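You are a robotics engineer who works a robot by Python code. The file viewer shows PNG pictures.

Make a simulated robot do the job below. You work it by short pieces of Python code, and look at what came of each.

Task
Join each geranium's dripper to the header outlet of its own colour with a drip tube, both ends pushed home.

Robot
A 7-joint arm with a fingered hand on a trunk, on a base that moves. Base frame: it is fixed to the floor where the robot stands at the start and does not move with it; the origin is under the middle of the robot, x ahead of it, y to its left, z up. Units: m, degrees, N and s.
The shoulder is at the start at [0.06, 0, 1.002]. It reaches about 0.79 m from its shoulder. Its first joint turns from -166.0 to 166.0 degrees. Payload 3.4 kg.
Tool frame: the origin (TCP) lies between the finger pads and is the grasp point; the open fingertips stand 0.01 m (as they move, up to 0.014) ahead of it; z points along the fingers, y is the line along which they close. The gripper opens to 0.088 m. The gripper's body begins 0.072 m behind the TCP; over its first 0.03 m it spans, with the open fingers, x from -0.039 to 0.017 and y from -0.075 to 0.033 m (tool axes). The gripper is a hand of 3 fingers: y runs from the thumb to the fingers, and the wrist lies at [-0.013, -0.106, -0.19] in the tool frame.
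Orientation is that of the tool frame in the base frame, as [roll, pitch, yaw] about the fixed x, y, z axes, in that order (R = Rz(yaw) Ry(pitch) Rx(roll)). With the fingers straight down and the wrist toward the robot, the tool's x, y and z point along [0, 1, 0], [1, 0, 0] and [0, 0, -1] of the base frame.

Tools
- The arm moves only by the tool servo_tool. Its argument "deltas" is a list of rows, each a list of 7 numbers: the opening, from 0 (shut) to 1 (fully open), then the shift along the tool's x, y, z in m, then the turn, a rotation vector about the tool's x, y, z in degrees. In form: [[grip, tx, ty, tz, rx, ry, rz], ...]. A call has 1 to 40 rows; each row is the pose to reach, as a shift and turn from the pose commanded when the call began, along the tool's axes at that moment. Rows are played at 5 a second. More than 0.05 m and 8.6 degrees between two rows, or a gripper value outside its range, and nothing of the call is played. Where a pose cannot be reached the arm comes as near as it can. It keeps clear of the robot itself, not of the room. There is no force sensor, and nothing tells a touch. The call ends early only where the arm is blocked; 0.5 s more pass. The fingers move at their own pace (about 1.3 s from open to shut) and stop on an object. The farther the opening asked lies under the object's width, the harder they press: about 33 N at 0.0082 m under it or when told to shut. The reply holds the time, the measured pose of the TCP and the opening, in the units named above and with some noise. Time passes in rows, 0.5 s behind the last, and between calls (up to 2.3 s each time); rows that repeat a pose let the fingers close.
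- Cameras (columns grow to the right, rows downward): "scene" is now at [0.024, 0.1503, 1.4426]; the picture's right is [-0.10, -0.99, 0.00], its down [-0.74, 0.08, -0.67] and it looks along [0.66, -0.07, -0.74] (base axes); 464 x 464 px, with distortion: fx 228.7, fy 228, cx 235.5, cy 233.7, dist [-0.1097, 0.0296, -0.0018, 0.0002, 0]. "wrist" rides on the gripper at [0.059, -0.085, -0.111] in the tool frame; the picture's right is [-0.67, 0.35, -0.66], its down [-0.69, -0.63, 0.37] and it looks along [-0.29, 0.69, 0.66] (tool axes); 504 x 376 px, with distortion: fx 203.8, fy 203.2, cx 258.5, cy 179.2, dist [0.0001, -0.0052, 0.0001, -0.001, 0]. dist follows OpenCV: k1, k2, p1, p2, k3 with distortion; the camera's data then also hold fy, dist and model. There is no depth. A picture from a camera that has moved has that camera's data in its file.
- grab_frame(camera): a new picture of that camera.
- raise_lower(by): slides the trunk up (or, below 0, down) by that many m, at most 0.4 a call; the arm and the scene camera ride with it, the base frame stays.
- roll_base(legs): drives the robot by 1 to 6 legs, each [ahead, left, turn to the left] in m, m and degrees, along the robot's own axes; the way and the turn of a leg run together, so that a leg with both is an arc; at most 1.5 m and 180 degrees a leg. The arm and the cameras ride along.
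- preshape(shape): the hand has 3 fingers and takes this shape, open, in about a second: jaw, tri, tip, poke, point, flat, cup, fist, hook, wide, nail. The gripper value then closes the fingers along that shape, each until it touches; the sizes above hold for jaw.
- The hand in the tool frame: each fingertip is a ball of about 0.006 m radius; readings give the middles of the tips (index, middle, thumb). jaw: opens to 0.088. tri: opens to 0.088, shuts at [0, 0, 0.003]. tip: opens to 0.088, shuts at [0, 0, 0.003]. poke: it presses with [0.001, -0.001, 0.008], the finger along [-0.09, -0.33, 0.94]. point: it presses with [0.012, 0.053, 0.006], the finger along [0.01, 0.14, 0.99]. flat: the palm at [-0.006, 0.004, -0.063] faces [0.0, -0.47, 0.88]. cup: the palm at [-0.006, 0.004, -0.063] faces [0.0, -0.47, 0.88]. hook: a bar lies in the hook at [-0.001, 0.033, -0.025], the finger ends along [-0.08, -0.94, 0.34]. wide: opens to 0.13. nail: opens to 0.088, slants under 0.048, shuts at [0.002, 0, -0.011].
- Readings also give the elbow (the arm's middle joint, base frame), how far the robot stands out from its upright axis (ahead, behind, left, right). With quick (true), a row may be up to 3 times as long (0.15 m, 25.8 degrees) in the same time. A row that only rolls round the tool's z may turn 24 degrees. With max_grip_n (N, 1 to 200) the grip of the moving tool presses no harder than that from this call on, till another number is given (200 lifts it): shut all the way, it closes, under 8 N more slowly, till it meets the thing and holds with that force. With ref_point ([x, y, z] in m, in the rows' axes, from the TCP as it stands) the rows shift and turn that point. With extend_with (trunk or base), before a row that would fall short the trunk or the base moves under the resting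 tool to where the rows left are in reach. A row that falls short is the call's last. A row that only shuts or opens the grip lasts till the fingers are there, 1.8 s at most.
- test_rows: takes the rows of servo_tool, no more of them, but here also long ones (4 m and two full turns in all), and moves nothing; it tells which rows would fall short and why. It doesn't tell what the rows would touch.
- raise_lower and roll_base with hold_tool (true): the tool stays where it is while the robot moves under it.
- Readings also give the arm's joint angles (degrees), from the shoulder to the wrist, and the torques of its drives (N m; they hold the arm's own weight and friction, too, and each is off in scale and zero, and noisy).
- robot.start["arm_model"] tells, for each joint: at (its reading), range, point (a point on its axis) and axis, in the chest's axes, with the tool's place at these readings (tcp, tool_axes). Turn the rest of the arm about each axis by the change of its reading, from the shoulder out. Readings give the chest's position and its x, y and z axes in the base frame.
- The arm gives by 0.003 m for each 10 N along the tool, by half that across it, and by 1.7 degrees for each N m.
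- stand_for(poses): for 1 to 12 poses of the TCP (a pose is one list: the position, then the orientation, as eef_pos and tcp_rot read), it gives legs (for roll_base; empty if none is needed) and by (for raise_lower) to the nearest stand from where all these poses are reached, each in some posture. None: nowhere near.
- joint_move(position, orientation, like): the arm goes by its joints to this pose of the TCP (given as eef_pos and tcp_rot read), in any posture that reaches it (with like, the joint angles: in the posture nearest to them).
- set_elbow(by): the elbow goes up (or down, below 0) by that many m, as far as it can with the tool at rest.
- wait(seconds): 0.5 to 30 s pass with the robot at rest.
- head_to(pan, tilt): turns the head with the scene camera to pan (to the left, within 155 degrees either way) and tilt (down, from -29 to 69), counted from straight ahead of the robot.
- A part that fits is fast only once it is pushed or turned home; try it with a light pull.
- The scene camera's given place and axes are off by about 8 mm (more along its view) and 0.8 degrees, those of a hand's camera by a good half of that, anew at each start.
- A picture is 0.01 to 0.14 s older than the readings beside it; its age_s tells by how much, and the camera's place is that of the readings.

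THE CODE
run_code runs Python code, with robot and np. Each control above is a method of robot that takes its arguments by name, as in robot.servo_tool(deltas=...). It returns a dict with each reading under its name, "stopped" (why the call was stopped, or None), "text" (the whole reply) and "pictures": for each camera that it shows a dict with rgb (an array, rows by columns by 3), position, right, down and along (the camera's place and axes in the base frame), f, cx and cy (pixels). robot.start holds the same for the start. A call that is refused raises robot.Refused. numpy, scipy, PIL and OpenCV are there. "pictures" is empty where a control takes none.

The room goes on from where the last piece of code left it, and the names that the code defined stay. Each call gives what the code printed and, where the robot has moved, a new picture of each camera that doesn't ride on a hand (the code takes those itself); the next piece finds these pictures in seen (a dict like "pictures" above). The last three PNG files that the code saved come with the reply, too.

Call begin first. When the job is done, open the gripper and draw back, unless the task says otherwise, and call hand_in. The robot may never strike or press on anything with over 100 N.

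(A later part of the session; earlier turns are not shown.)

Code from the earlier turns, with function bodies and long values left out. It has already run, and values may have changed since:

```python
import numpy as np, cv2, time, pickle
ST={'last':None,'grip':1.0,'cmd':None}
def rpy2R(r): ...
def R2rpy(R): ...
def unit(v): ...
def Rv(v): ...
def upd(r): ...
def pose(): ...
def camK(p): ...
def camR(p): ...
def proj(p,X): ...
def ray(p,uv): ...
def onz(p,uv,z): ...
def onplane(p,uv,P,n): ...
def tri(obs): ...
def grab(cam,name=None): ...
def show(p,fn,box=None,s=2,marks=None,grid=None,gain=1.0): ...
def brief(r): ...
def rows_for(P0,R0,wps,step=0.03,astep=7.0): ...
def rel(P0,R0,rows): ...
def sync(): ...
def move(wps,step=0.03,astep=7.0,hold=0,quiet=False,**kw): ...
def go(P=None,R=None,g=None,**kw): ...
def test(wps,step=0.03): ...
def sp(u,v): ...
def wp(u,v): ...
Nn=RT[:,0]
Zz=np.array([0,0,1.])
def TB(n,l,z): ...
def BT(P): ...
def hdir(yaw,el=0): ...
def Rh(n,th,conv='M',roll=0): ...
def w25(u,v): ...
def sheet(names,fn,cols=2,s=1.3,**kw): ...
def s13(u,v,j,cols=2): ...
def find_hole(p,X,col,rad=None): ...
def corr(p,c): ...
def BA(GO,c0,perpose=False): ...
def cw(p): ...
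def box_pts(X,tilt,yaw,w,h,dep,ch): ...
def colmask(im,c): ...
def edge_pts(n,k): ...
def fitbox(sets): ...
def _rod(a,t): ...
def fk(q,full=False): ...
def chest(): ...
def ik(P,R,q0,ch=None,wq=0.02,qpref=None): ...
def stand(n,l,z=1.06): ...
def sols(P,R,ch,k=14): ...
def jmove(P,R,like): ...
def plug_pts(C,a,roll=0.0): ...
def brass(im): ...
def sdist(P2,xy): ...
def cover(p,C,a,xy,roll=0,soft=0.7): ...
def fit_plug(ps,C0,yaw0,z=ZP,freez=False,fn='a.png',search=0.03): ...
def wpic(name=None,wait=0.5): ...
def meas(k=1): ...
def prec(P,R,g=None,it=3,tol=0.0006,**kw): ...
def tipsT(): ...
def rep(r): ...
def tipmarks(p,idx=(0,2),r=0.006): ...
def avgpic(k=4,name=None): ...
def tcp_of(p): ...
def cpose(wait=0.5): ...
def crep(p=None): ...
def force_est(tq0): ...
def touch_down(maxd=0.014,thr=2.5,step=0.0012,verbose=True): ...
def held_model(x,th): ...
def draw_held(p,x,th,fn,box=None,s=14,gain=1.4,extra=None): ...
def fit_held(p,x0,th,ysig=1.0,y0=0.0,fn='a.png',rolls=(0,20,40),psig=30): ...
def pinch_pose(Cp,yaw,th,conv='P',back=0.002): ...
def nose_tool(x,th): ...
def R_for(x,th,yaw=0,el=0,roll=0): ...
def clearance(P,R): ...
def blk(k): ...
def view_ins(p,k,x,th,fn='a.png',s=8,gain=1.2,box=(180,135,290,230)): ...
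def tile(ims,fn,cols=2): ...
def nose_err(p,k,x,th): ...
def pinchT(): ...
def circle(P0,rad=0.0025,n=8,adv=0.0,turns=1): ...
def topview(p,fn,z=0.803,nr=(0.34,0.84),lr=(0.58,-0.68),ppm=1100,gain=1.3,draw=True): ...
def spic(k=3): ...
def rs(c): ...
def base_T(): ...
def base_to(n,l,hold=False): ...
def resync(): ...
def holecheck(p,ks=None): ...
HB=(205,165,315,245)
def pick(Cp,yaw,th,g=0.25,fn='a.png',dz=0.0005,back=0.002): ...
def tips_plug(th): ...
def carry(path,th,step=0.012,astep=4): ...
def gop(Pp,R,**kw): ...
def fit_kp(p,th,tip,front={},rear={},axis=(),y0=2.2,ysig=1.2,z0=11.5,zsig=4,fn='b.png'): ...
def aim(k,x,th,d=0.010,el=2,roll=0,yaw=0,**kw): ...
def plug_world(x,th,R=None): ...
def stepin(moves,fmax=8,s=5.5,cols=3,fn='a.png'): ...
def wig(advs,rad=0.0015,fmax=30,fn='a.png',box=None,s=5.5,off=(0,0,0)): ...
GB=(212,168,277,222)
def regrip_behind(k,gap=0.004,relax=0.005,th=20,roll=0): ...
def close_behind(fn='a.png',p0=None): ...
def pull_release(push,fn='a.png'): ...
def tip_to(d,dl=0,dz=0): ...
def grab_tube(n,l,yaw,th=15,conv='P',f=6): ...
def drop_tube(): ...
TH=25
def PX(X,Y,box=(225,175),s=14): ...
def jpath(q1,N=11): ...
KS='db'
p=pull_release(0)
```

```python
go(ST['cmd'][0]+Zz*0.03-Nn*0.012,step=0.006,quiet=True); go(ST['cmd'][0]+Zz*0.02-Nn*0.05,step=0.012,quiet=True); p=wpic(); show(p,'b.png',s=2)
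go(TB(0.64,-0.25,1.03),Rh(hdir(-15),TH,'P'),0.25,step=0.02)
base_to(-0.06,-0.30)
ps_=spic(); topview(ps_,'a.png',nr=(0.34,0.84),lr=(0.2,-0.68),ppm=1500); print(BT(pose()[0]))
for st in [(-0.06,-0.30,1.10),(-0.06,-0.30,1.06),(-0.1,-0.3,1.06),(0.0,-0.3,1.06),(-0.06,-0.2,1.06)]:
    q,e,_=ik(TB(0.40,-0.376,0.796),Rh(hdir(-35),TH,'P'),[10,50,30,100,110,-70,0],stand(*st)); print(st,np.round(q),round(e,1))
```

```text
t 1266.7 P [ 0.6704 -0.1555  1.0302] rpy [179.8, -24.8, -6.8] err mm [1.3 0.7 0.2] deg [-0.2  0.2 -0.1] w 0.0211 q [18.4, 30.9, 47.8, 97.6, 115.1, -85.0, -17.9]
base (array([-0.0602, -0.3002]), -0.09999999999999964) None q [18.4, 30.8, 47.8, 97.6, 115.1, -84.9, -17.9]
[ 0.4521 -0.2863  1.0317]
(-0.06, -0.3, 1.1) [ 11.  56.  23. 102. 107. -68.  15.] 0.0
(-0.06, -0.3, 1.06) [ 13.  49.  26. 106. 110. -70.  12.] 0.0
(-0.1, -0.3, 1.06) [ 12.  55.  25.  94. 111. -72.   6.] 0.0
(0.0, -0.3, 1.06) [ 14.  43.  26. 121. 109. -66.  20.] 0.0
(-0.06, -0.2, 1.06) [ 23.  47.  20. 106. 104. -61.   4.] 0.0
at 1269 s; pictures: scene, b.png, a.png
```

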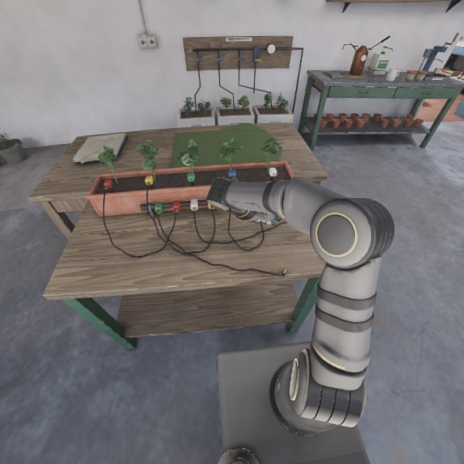

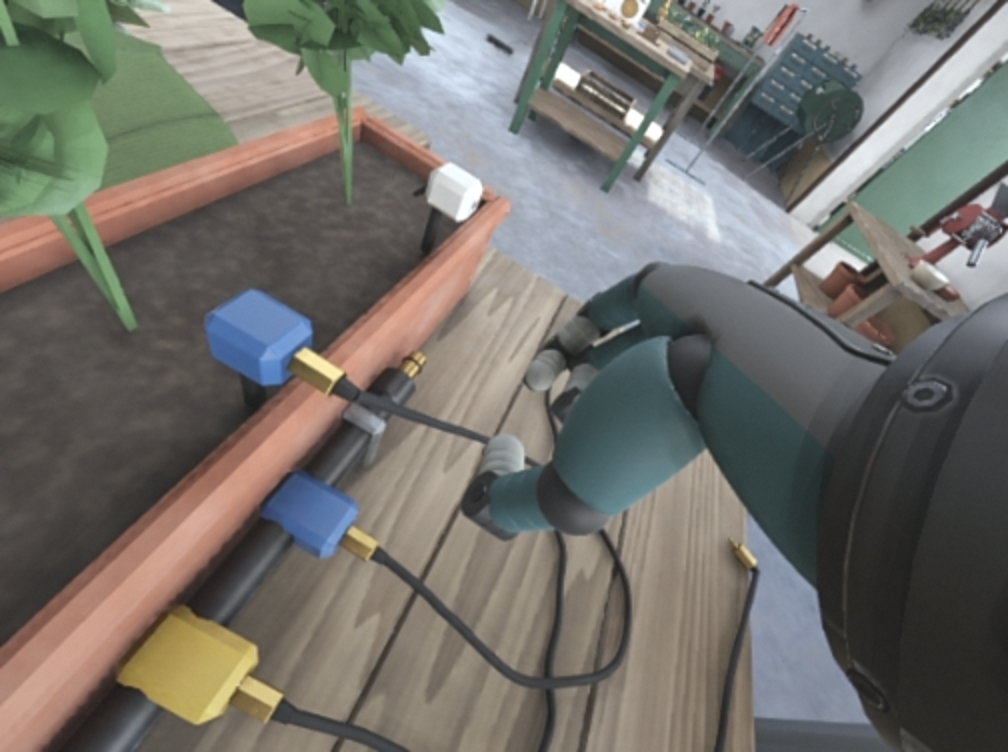

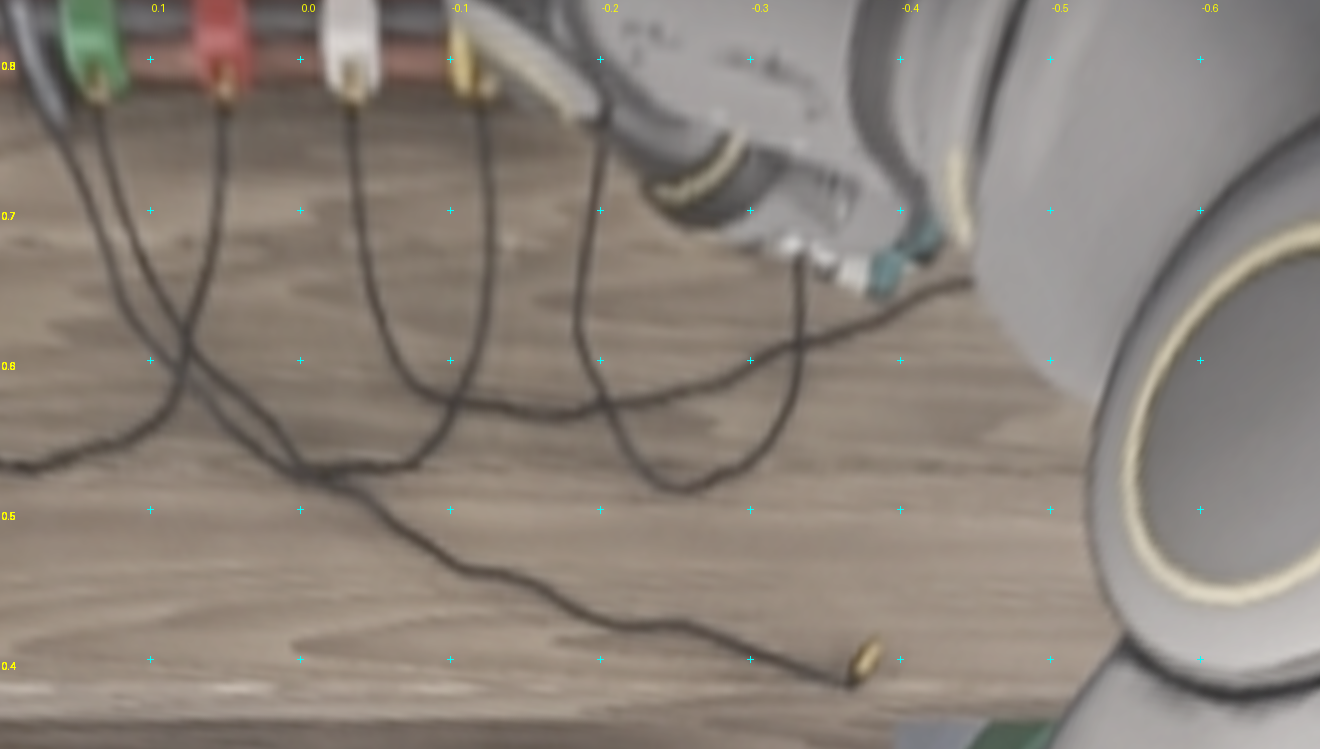

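```python
Cp=TB(0.402,-0.378,0.8055); yaw=-35
r=go(TB(0.40,-0.34,0.93),Rh(hdir(yaw),TH,'P'),0.25,step=0.02,quiet=True)
r=go(Cp-hdir(yaw)*0.04+Zz*0.045,Rh(hdir(yaw),TH,'P'),0.25,step=0.012)
p=wpic(); Cp,yaw=fit_plug(p,Cp,yaw,fn='a.png',search=0.02); show(p,'b.png',s=2); topview(p,'c.png',nr=(0.35,0.50),lr=(-0.25,-0.43),ppm=5000)
```

```text
t 1272.8 P [ 0.4178 -0.3008  0.8508] rpy [-179.7, -25.0, -26.8] err mm [ 1.7 -2.   0.3] deg [ 0.2 -0.1  0.1] w 0.0211 q [17.7, 46.2, 33.9, 112.9, 108.8, -73.2, 16.4]
plug [ 0.4004 -0.3747  0.8055] yaw -29.5 cost 5.9
at 1273 s; pictures: scene, a.png, b.png, c.png
```

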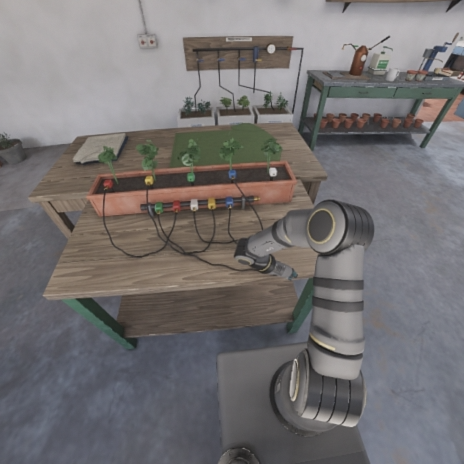

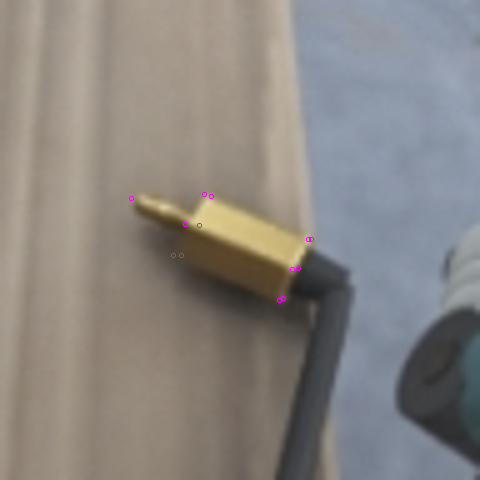

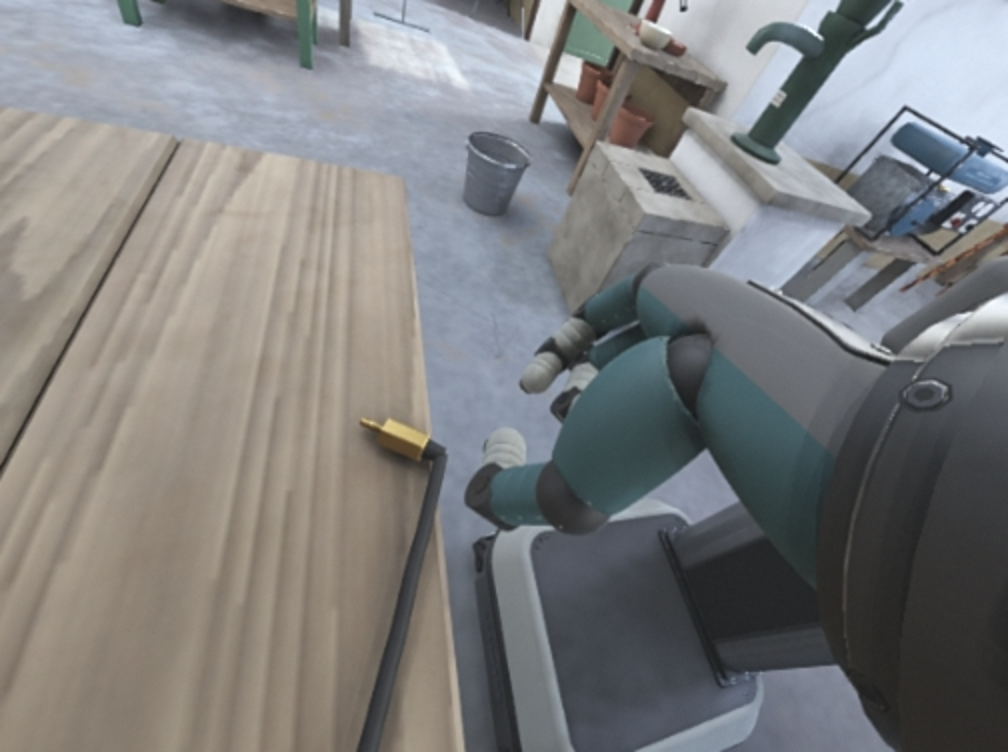

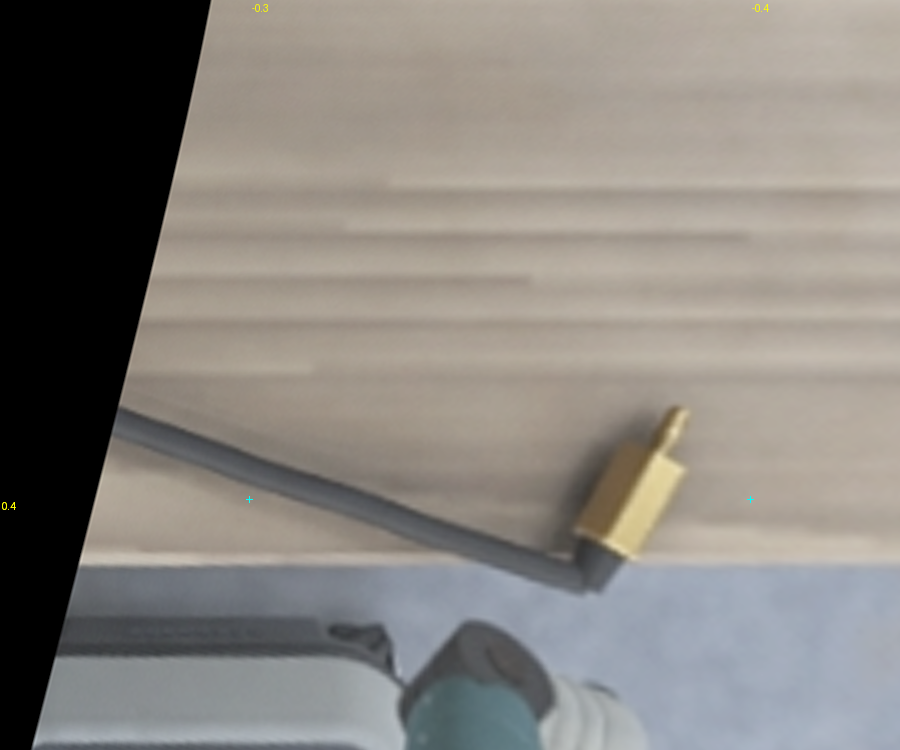

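```python
r=go(Cp-hdir(yaw)*0.02+Zz*0.03,Rh(hdir(yaw),TH,'P'),0.25,step=0.012,quiet=True)
p=pick(Cp,yaw-3,TH,g=0.25,back=0.0025,dz=0.001); tips_plug(TH); show(p,'b.png',box=(180,150,330,290),s=6)
```

```text
cmd [ 400.1 -375.7  800.7] cam-cmd [-0.5  0.3 -0.6] [-0.01  0.08  0.12] read-cmd [ 1.3 -1.1 -0.1] w 0.0211 tq [0.23, -12.3, 3.12, -3.24, -0.3, -0.44, 0.05]
cmd [ 400.1 -375.7  795.7] cam-cmd [-0.3 -2.6 -0.1] [-0.03 -0.02  0.26] read-cmd [ 1.4 -0.9  1.7] w 0.0211 tq [0.2, -12.39, 2.81, -3.18, -0.35, -0.39, 0.07]
[ 400.1 -375.7  795.7] [ 401.5 -376.6  797.4] [[390.9, -389.9, 806.7], [408.4, -359.7, 808.4]] [[2.3, 16.9, -9.2], [1.7, -18.0, -11.3]] 0.0211 [-12.39, -3.18]
F [-0.2  0.3  0.3]
[ 400.1 -375.7  795.7] [ 401.2 -376.5  797.7] [[395.7, -381.9, 807.8], [405.4, -364.4, 809.7]] [[2.7, 7.5, -9.9], [2.4, -12.5, -12.1]] 0.0075 [-11.99, -2.68]
[ 400.1 -375.7  798.7] [ 402.4 -377.4  798.9] [[396.9, -382.8, 809.0], [406.6, -365.2, 810.9]] [[2.7, 7.5, -9.9], [2.4, -12.5, -12.1]] 0.0073 [-13.52, -2.57]
tips (nose,left,up) [[-1.7, -7.5, 10.1], [-2.9, 12.5, 12.0]] mid [-2.3  2.5 11. ]
at 1281 s; pictures: scene, a.png, c.png, b.png
```

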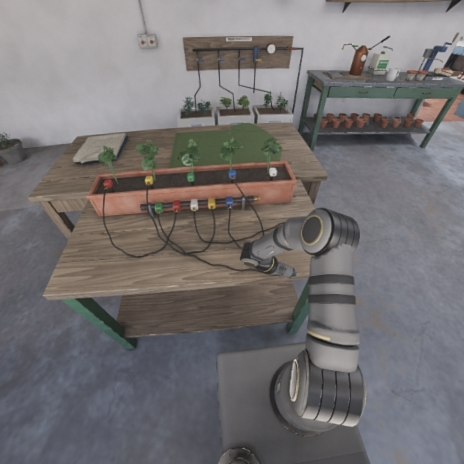

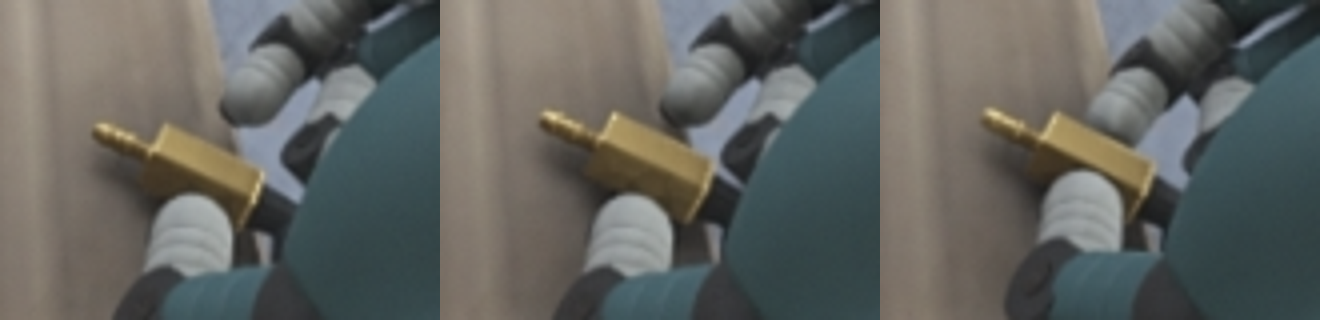

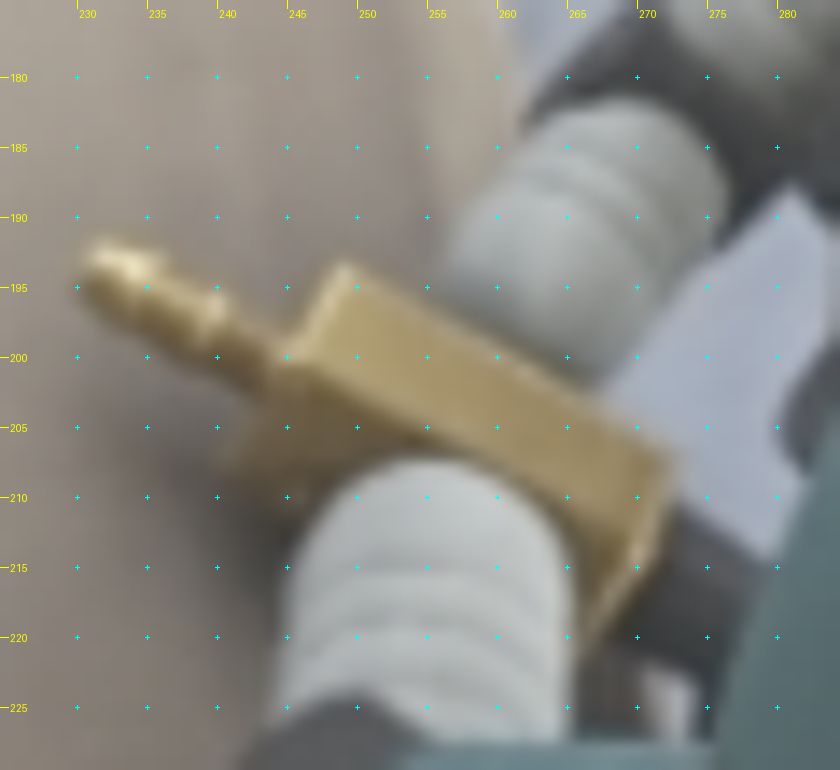

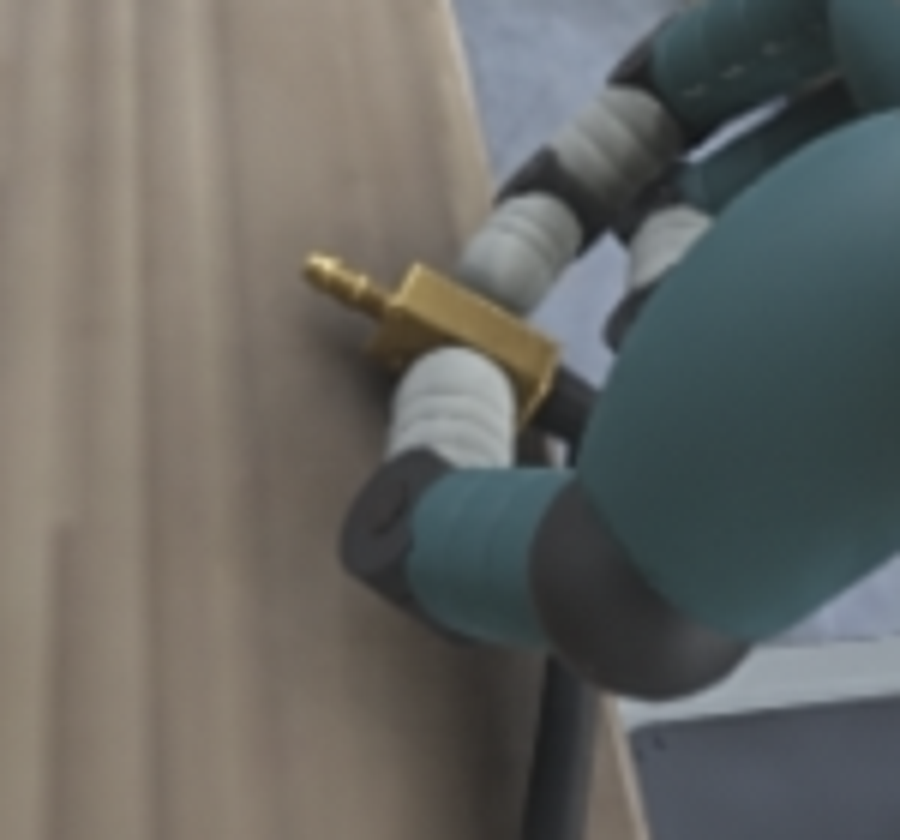

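```python
ps=carry([(0.425,-0.365,0.801,-40),(0.452,-0.35,0.801,-50),(0.452,-0.35,0.797,-50)],TH,step=0.008)
go(g=0.25,hold=2,quiet=True); yaw=-50; Cp=TB(0.452,-0.35,0.8055)
go(ST['cmd'][0]+Zz*0.015,step=0.005,quiet=True)
r=go(Cp-hdir(yaw)*0.03+Zz*0.035,Rh(hdir(yaw),TH,'P'),0.25,step=0.012,quiet=True)
p=wpic(); Cp,yaw=fit_plug(p,Cp,yaw,fn='a.png',search=0.012); show(p,'b.png',s=2)
```

```text
(0.425, -0.365, 0.801, -40) 0.0073 [ 14.  63.  30.  91. 108. -77.  12.]
(0.452, -0.35, 0.801, -50) 0.0065 [ 10.  71.  31.  73. 114. -85.  11.]
(0.452, -0.35, 0.797, -50) 0.0065 [  9.  71.  31.  72. 114. -85.  11.]
plug [ 0.454  -0.3502  0.8055] yaw -49.8 cost 4.6
at 1289 s; pictures: scene, a.png, b.png
```

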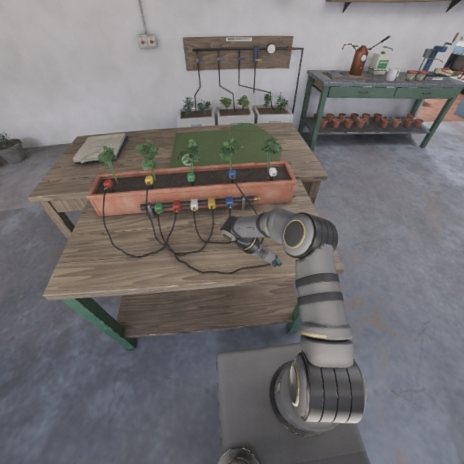

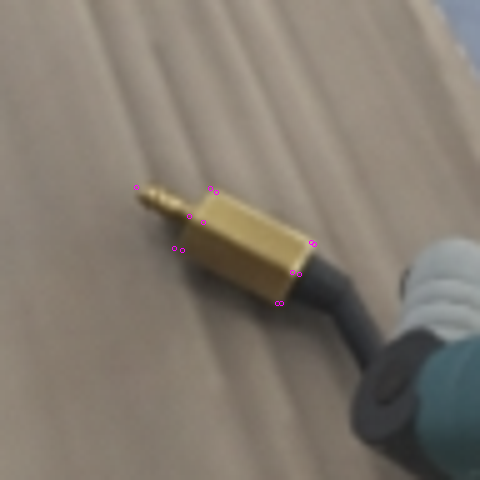

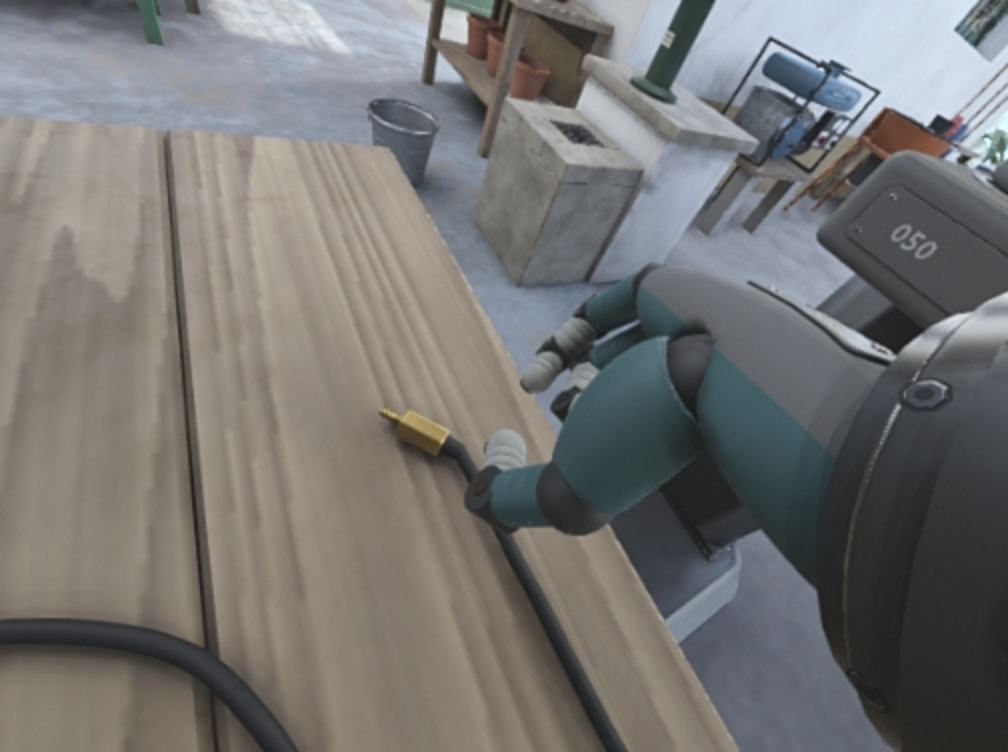

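```python
p=pick(Cp,yaw,TH,g=0.25,back=0.004,dz=-0.0003); tips_plug(TH)
```

```text
cmd [ 452.5 -350.   800.7] cam-cmd [-0.1 -0.2 -1.4] [-0.32 -0.08  0.01] read-cmd [ 1.5 -1.4  0.7] w 0.0225 tq [0.9, -14.71, 3.11, -4.15, -0.38, -0.38, -0.02]
cmd [ 452.5 -350.   794.4] cam-cmd [0.4 0.9 1. ] [-0.13 -0.14  0.04] read-cmd [ 1.3 -1.   1.2] w 0.0225 tq [0.47, -12.18, 3.11, -2.54, 0.26, 0.0, -0.12]
[ 452.5 -350.   794.4] [ 453.8 -351.   795.6] [[439.4, -359.7, 807.1], [465.3, -337.2, 807.0]] [[2.5, 16.6, -11.5], [2.1, -17.7, -11.6]] 0.0225 [-12.18, -2.54]
F [ 1.7 -0.8  4.5]
[ 452.5 -350.   794.4] [ 453.9 -350.9  794.9] [[446.1, -355.5, 806.4], [461.7, -340.7, 806.4]] [[3.5, 8.9, -11.1], [2.4, -12.6, -11.6]] 0.0096 [-13.72, -3.14]
[ 452.5 -350.   797.4] [ 453.2 -352.6  797.3] [[445.0, -356.6, 807.6], [461.1, -342.4, 808.8]] [[2.3, 8.9, -10.3], [2.4, -12.6, -11.6]] 0.0093 [-15.45, -3.92]
tips (nose,left,up) [[-2.3, -8.9, 10.3], [-2.7, 12.6, 11.5]] mid [-2.5  1.8 10.9]
at 1297 s; pictures: scene, a.png, c.png
```

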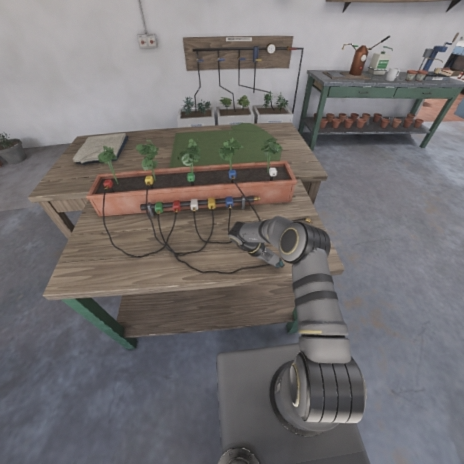

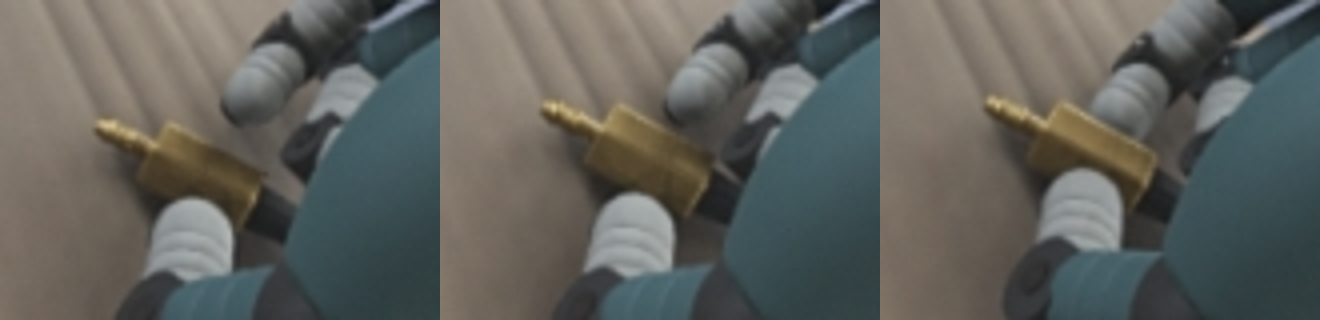

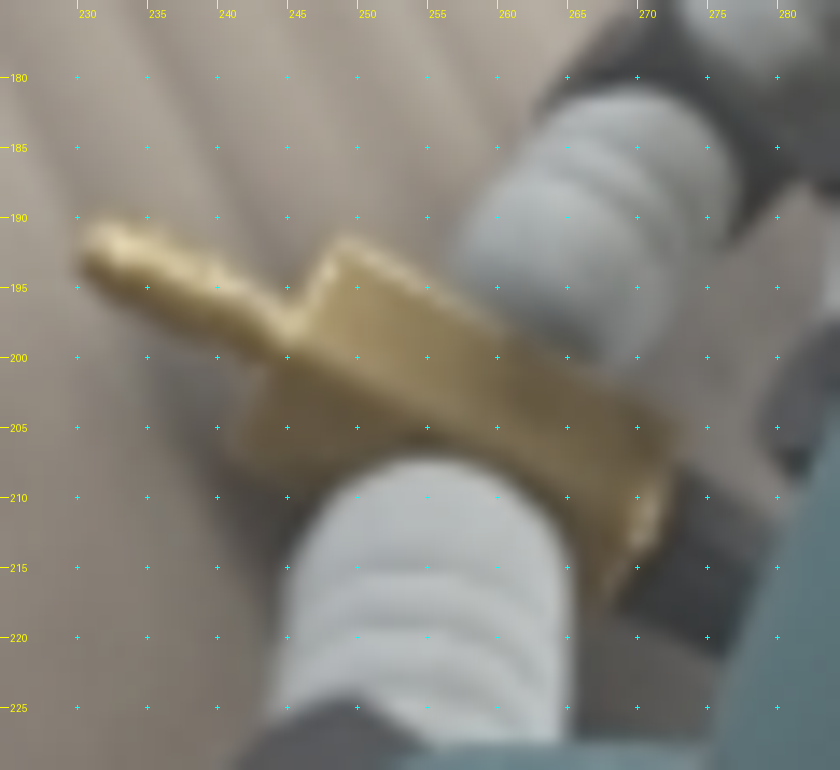

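```python
r=go(g=0.0,hold=3,quiet=True,max_grip_n=12); print(r['width'])
r=go(g=0.0,hold=3,quiet=True,max_grip_n=17); print(r['width'])
ps=[wpic(wait=0)]+carry([(0.462,-0.335,0.82,-42)],TH)
base_to(0.02,-0.18,hold=True)
ps+=carry([(0.485,-0.26,0.84,-28),(0.53,-0.17,0.86,-14),(0.60,-0.095,0.88,-4)],TH)
tile([show(q,None,box=HB,s=4) for q in ps],'a.png',cols=3); show(ps[-1],'b.png',s=2)
```

```text
0.0076
0.0081
(0.462, -0.335, 0.82, -42) 0.0081 [  8.  67.  32.  76. 111. -84.   8.]
base (array([ 0.0179, -0.1796]), -0.29999999999999893) None q [25.5, 52.4, 26.2, 104.8, 104.3, -68.2, 11.5]
(0.485, -0.26, 0.84, -28) 0.008 [ 19.  49.  30. 109. 102. -69.  10.]
(0.53, -0.17, 0.86, -14) 0.008 [ 10.  50.  34. 102. 101. -72.   2.]
(0.6, -0.095, 0.88, -4) 0.008 [ -0.  59.  36.  80. 100. -76. -13.]
at 1311 s; pictures: scene, a.png, b.png
```

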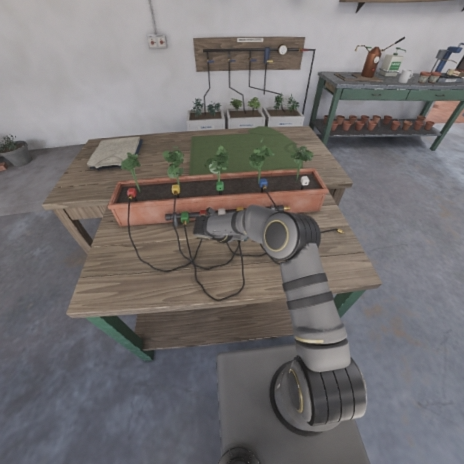

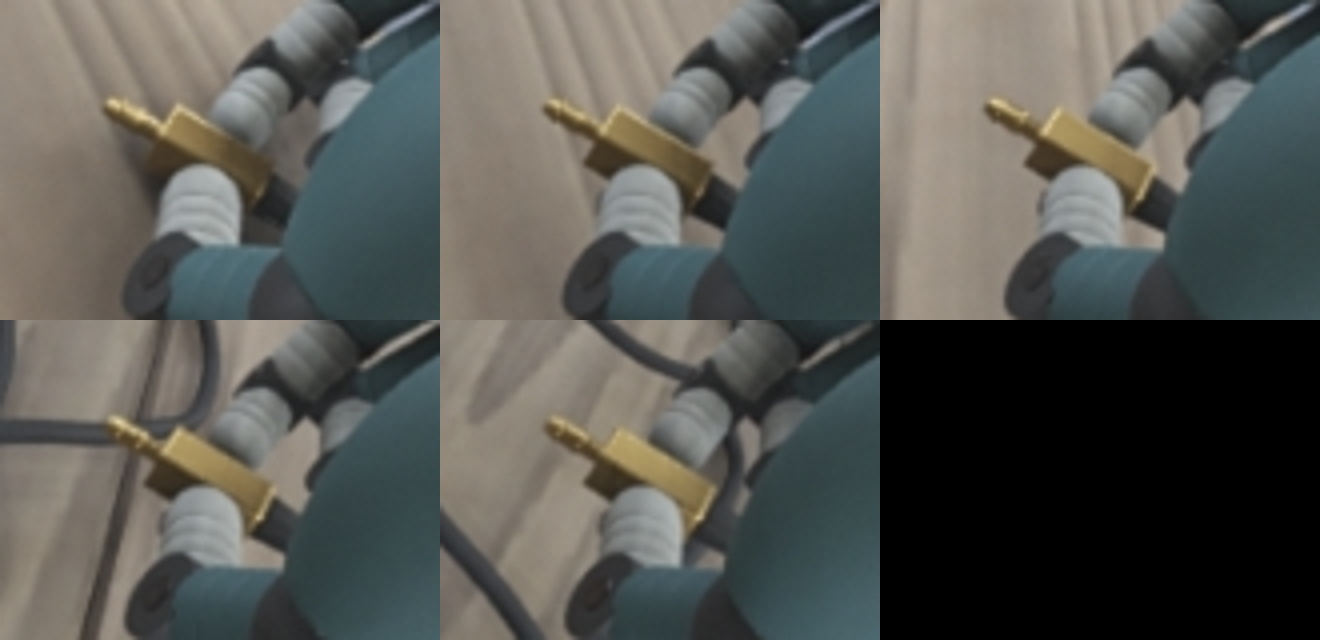

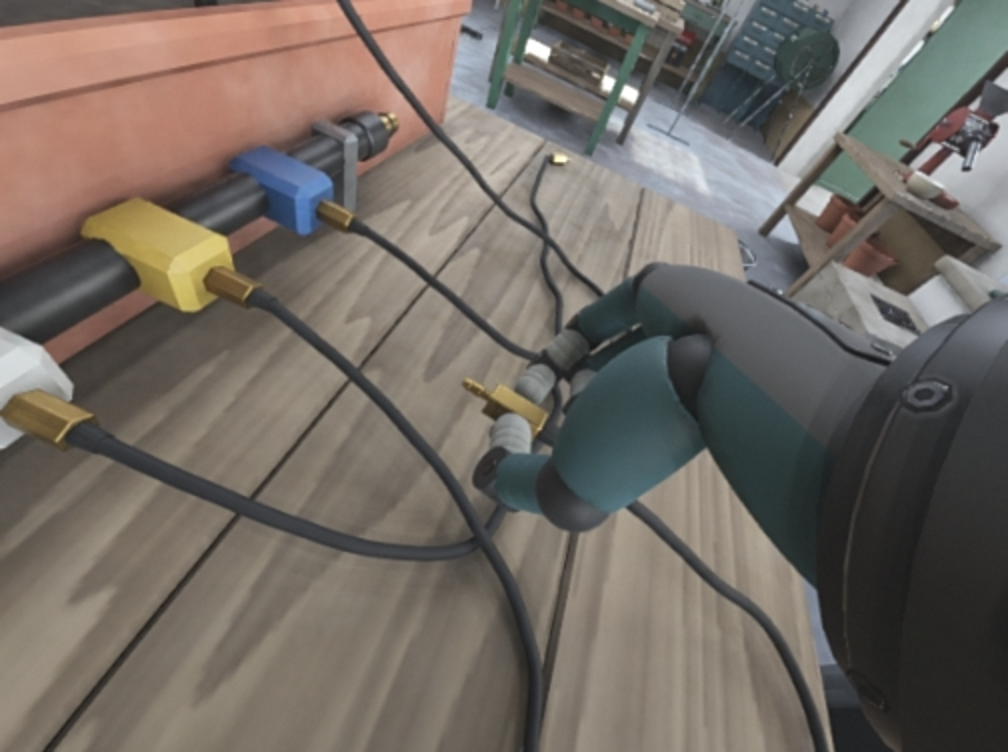

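```python
base_to(0.13,-0.06,hold=True); print(ST['last']['width'])
ps=carry([(0.67,-0.055,0.915,0),(0.73,-0.041,0.953,0)],TH)
KS='dg'
p=avgpic(3); holecheck(p,['dg']); tips_plug(TH)
show(p,'b.png',s=2); show(p,'c.png',box=(225,175,285,230),s=14,gain=1.5,grid=5)
```

```text
base (array([ 0.1292, -0.0574]), 0.10000000000000142) None q [20.1, 36.1, 35.1, 122.1, 92.9, -60.6, 1.1]
0.0071
(0.67, -0.055, 0.915, 0) 0.0071 [ 15.  41.  37. 105.  98. -65. -13.]
(0.73, -0.041, 0.953, 0) 0.007 [ 12.  46.  37.  86. 102. -71. -26.]
dg [-0.1  0.7]; 
tips (nose,left,up) [[-1.3, -8.0, 10.3], [-2.3, 10.7, 12.2]] mid [-1.8  1.3 11.3]
at 1319 s; pictures: scene, b.png, c.png
```

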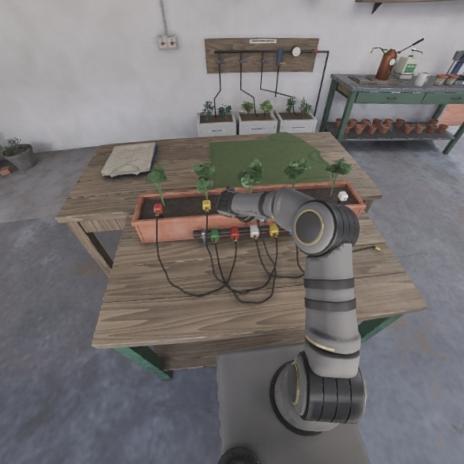

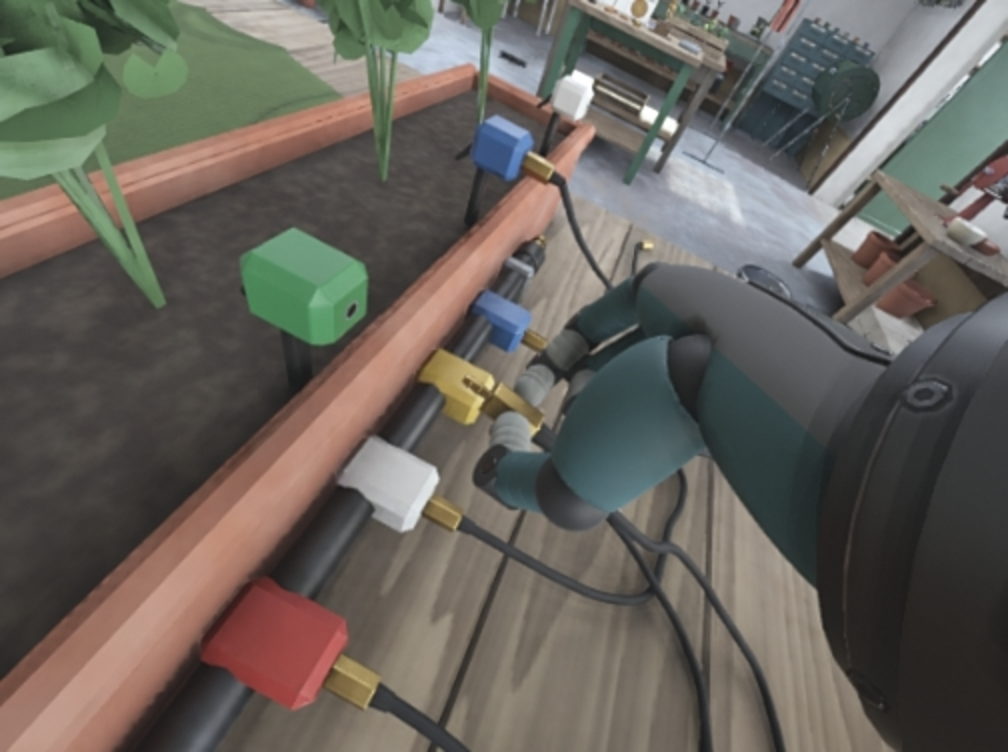

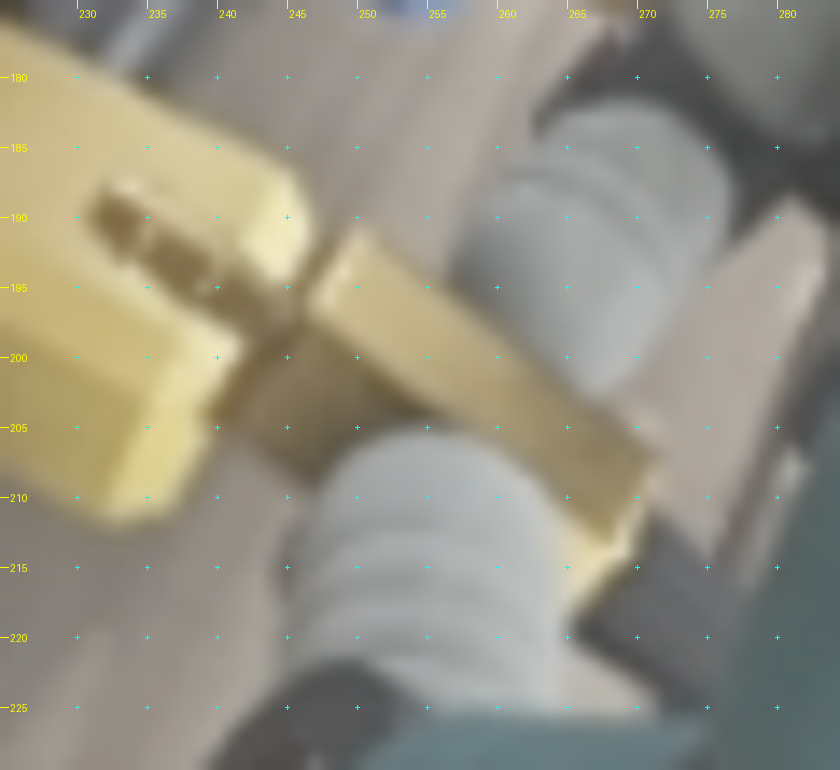

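```python
x=fit_kp(p,TH,tip=PX(98,192),front={0:PX(360,226),1:PX(305,312),2:PX(232,410),3:PX(208,410)},rear={0:PX(658,462),1:PX(625,555)},y0=1.6,z0=11,zsig=2,fn='b.png')
plug_world(x,TH)
p=aim(KS,x,TH,el=max(6,x[4]-8),d=0.007); plug_world(x,TH); tips_plug(TH); print(ST['last']['width'])
```

```text
held [  0.5   1.6   9.    0.2  14.5 -58.4] sd [0.2 0.7 0.9 2.  2.3 3.3] cost 3.5
plug yaw, pitch [ 0.2 14.5] cmd nose err [-45.1   1.5  -2.4]
{'cam': [0.806, 0.046, 1.083], 'wrist': [0.717, 0.064, 1.136], 'body': [0.776, -0.022, 1.045]}
cmd [766.3 -42.4 958.5] cam-cmd [ 0.1 -1.4 -0.4] [-0.05 -0.19 -0.03] read-cmd [ 0.8 -0.6  0. ] w 0.007 tq [0.56, -16.15, 3.6, -5.45, -0.57, -0.11, 0.02]
nose err [-6.9 -1.4 -0.3] [6.9, 57.4, 37.4, 62.8, 106.1, -79.1, -44.2]
plug yaw, pitch [0.  6.5] cmd nose err [-7.  0.  0.]
tips (nose,left,up) [[-1.3, -8.0, 10.3], [-2.3, 10.7, 12.2]] mid [-1.8  1.3 11.3]
0.007
at 1322 s; pictures: scene, b.png, a.png
```

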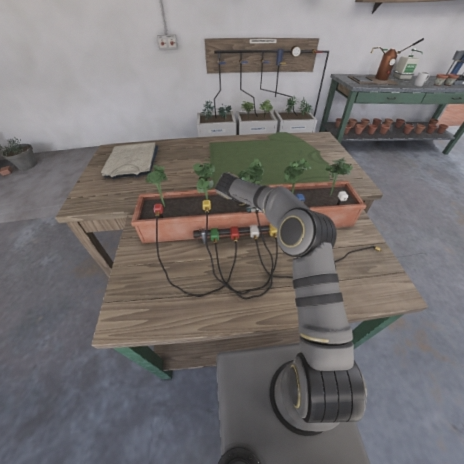

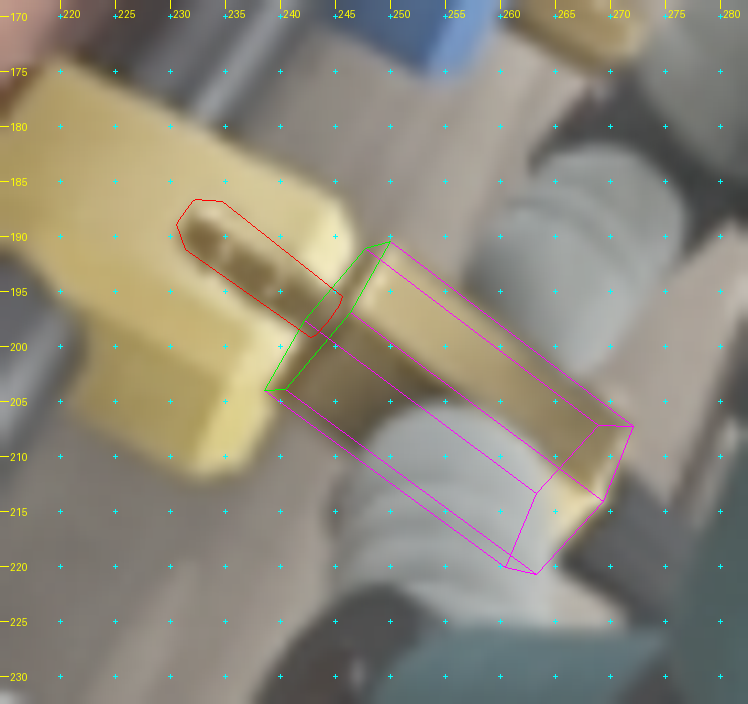

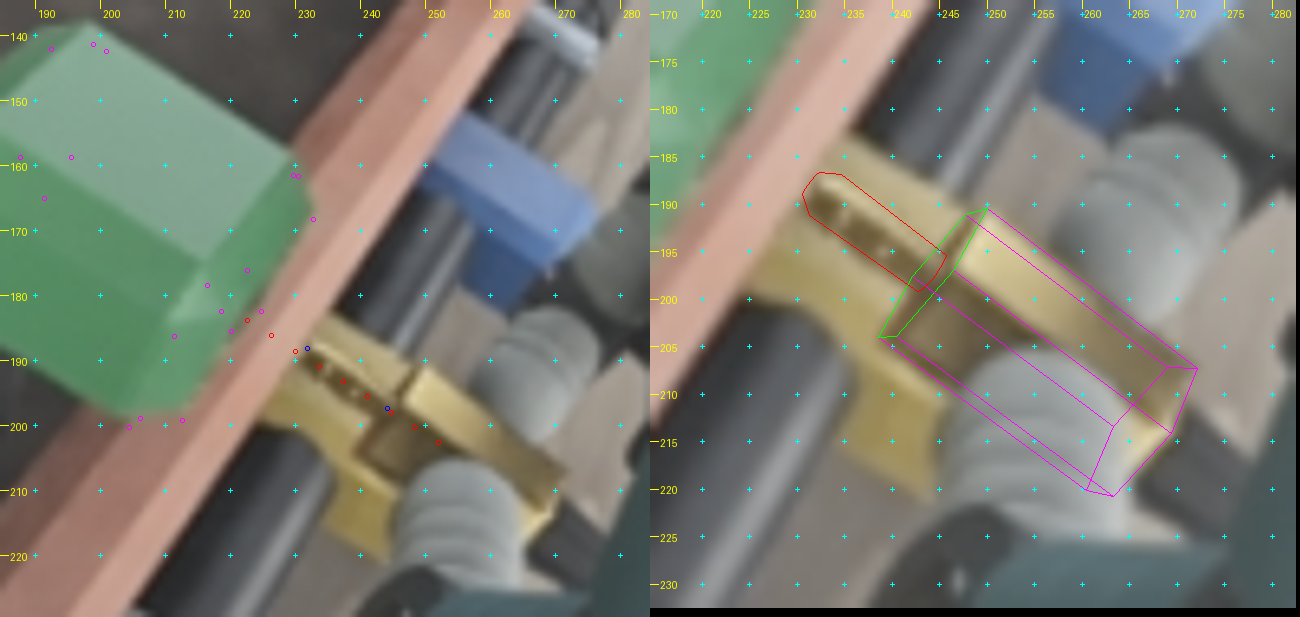

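```python
ST['tq0']=ST['last']['joint torques']
p=stepin([(4,0,0),(2,0,0),(1.5,0,0),(1.5,0,0),(1.5,0,0.3),(1.5,0,0.4)],fmax=3)
```

```text
(4, 0, 0) nose [-2.9 -2.1  0.1] F [ 0.2  0.2 -0.8] w 0.007
(2, 0, 0) nose [ 0.  -2.9  0.4] F [-0.  0.  0.] w 0.007
(1.5, 0, 0) nose [ 0.2 -1.1 -1.2] F [-2.1 -3.3 -2.4] w 0.007
(1.5, 0, 0) nose [ 1.8 -2.2  0.6] F [-3.5 -0.3 -1.3] w 0.0063
at 1328 s; pictures: scene, a.png
```

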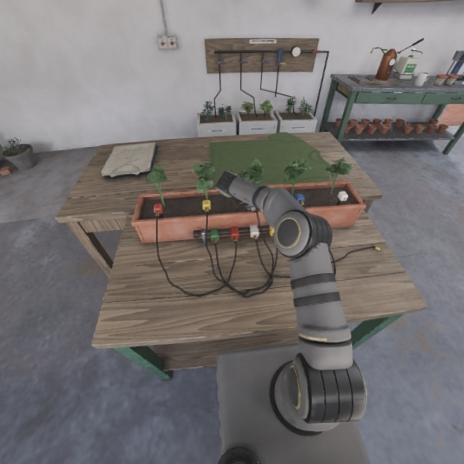

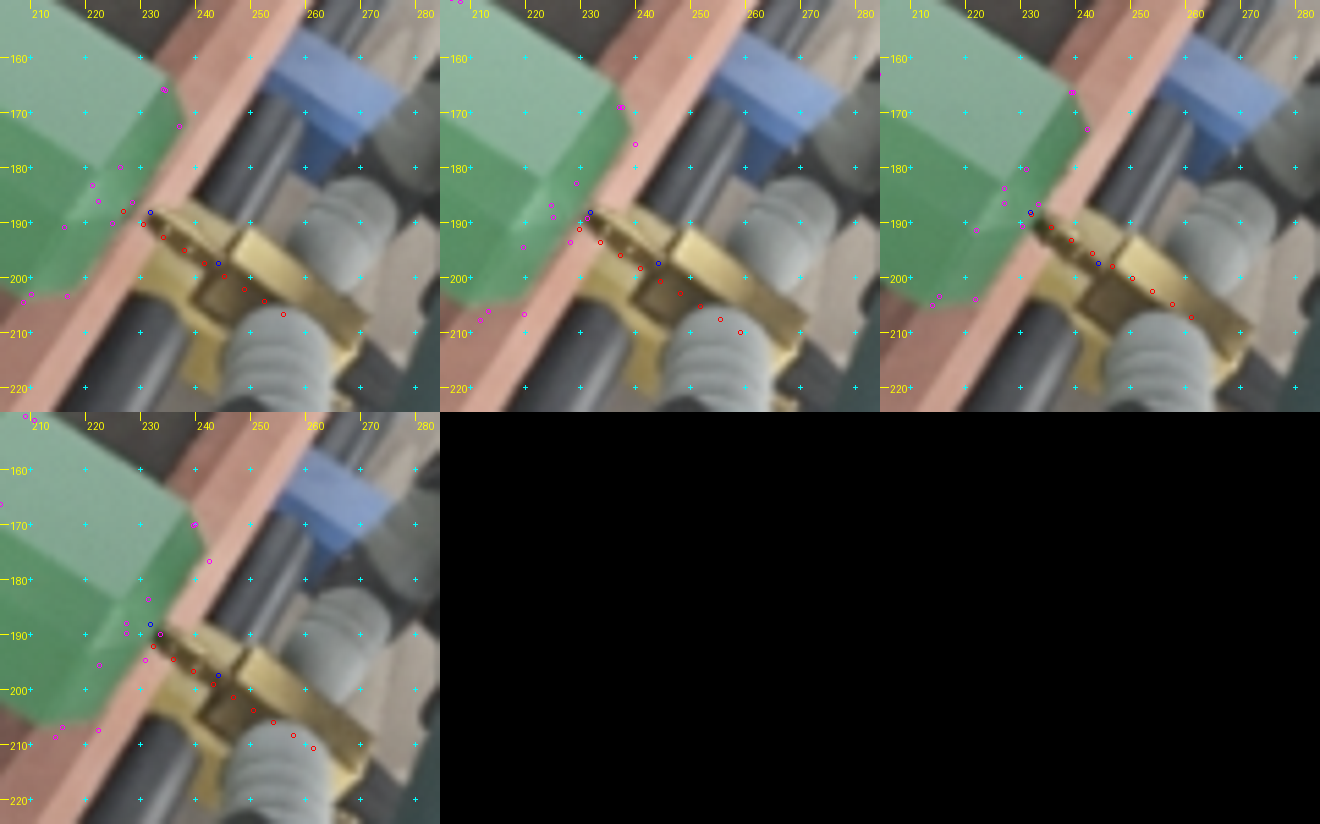

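```python
p=stepin([(0,1.0,0),(0.5,0.8,0.3),(1,0,0.5)],fmax=6,s=5.5)
p=avgpic(2); show(p,'b.png',box=(210,160,280,225),s=13,gain=1.3)
```

```text
(0, 1.0, 0) nose [ 1.8 -2.   0.5] F [-4.3 -0.5 -0.4] w 0.0057
(0.5, 0.8, 0.3) nose [ 1.7 -1.4  0.1] F [-0.9  1.4 -0.1] w 0.0055
(1, 0, 0.5) nose [ 2.6 -0.5  1. ] F [-3.6 -0.1 -1.3] w 0.0055
at 1333 s; pictures: scene, a.png, b.png
```

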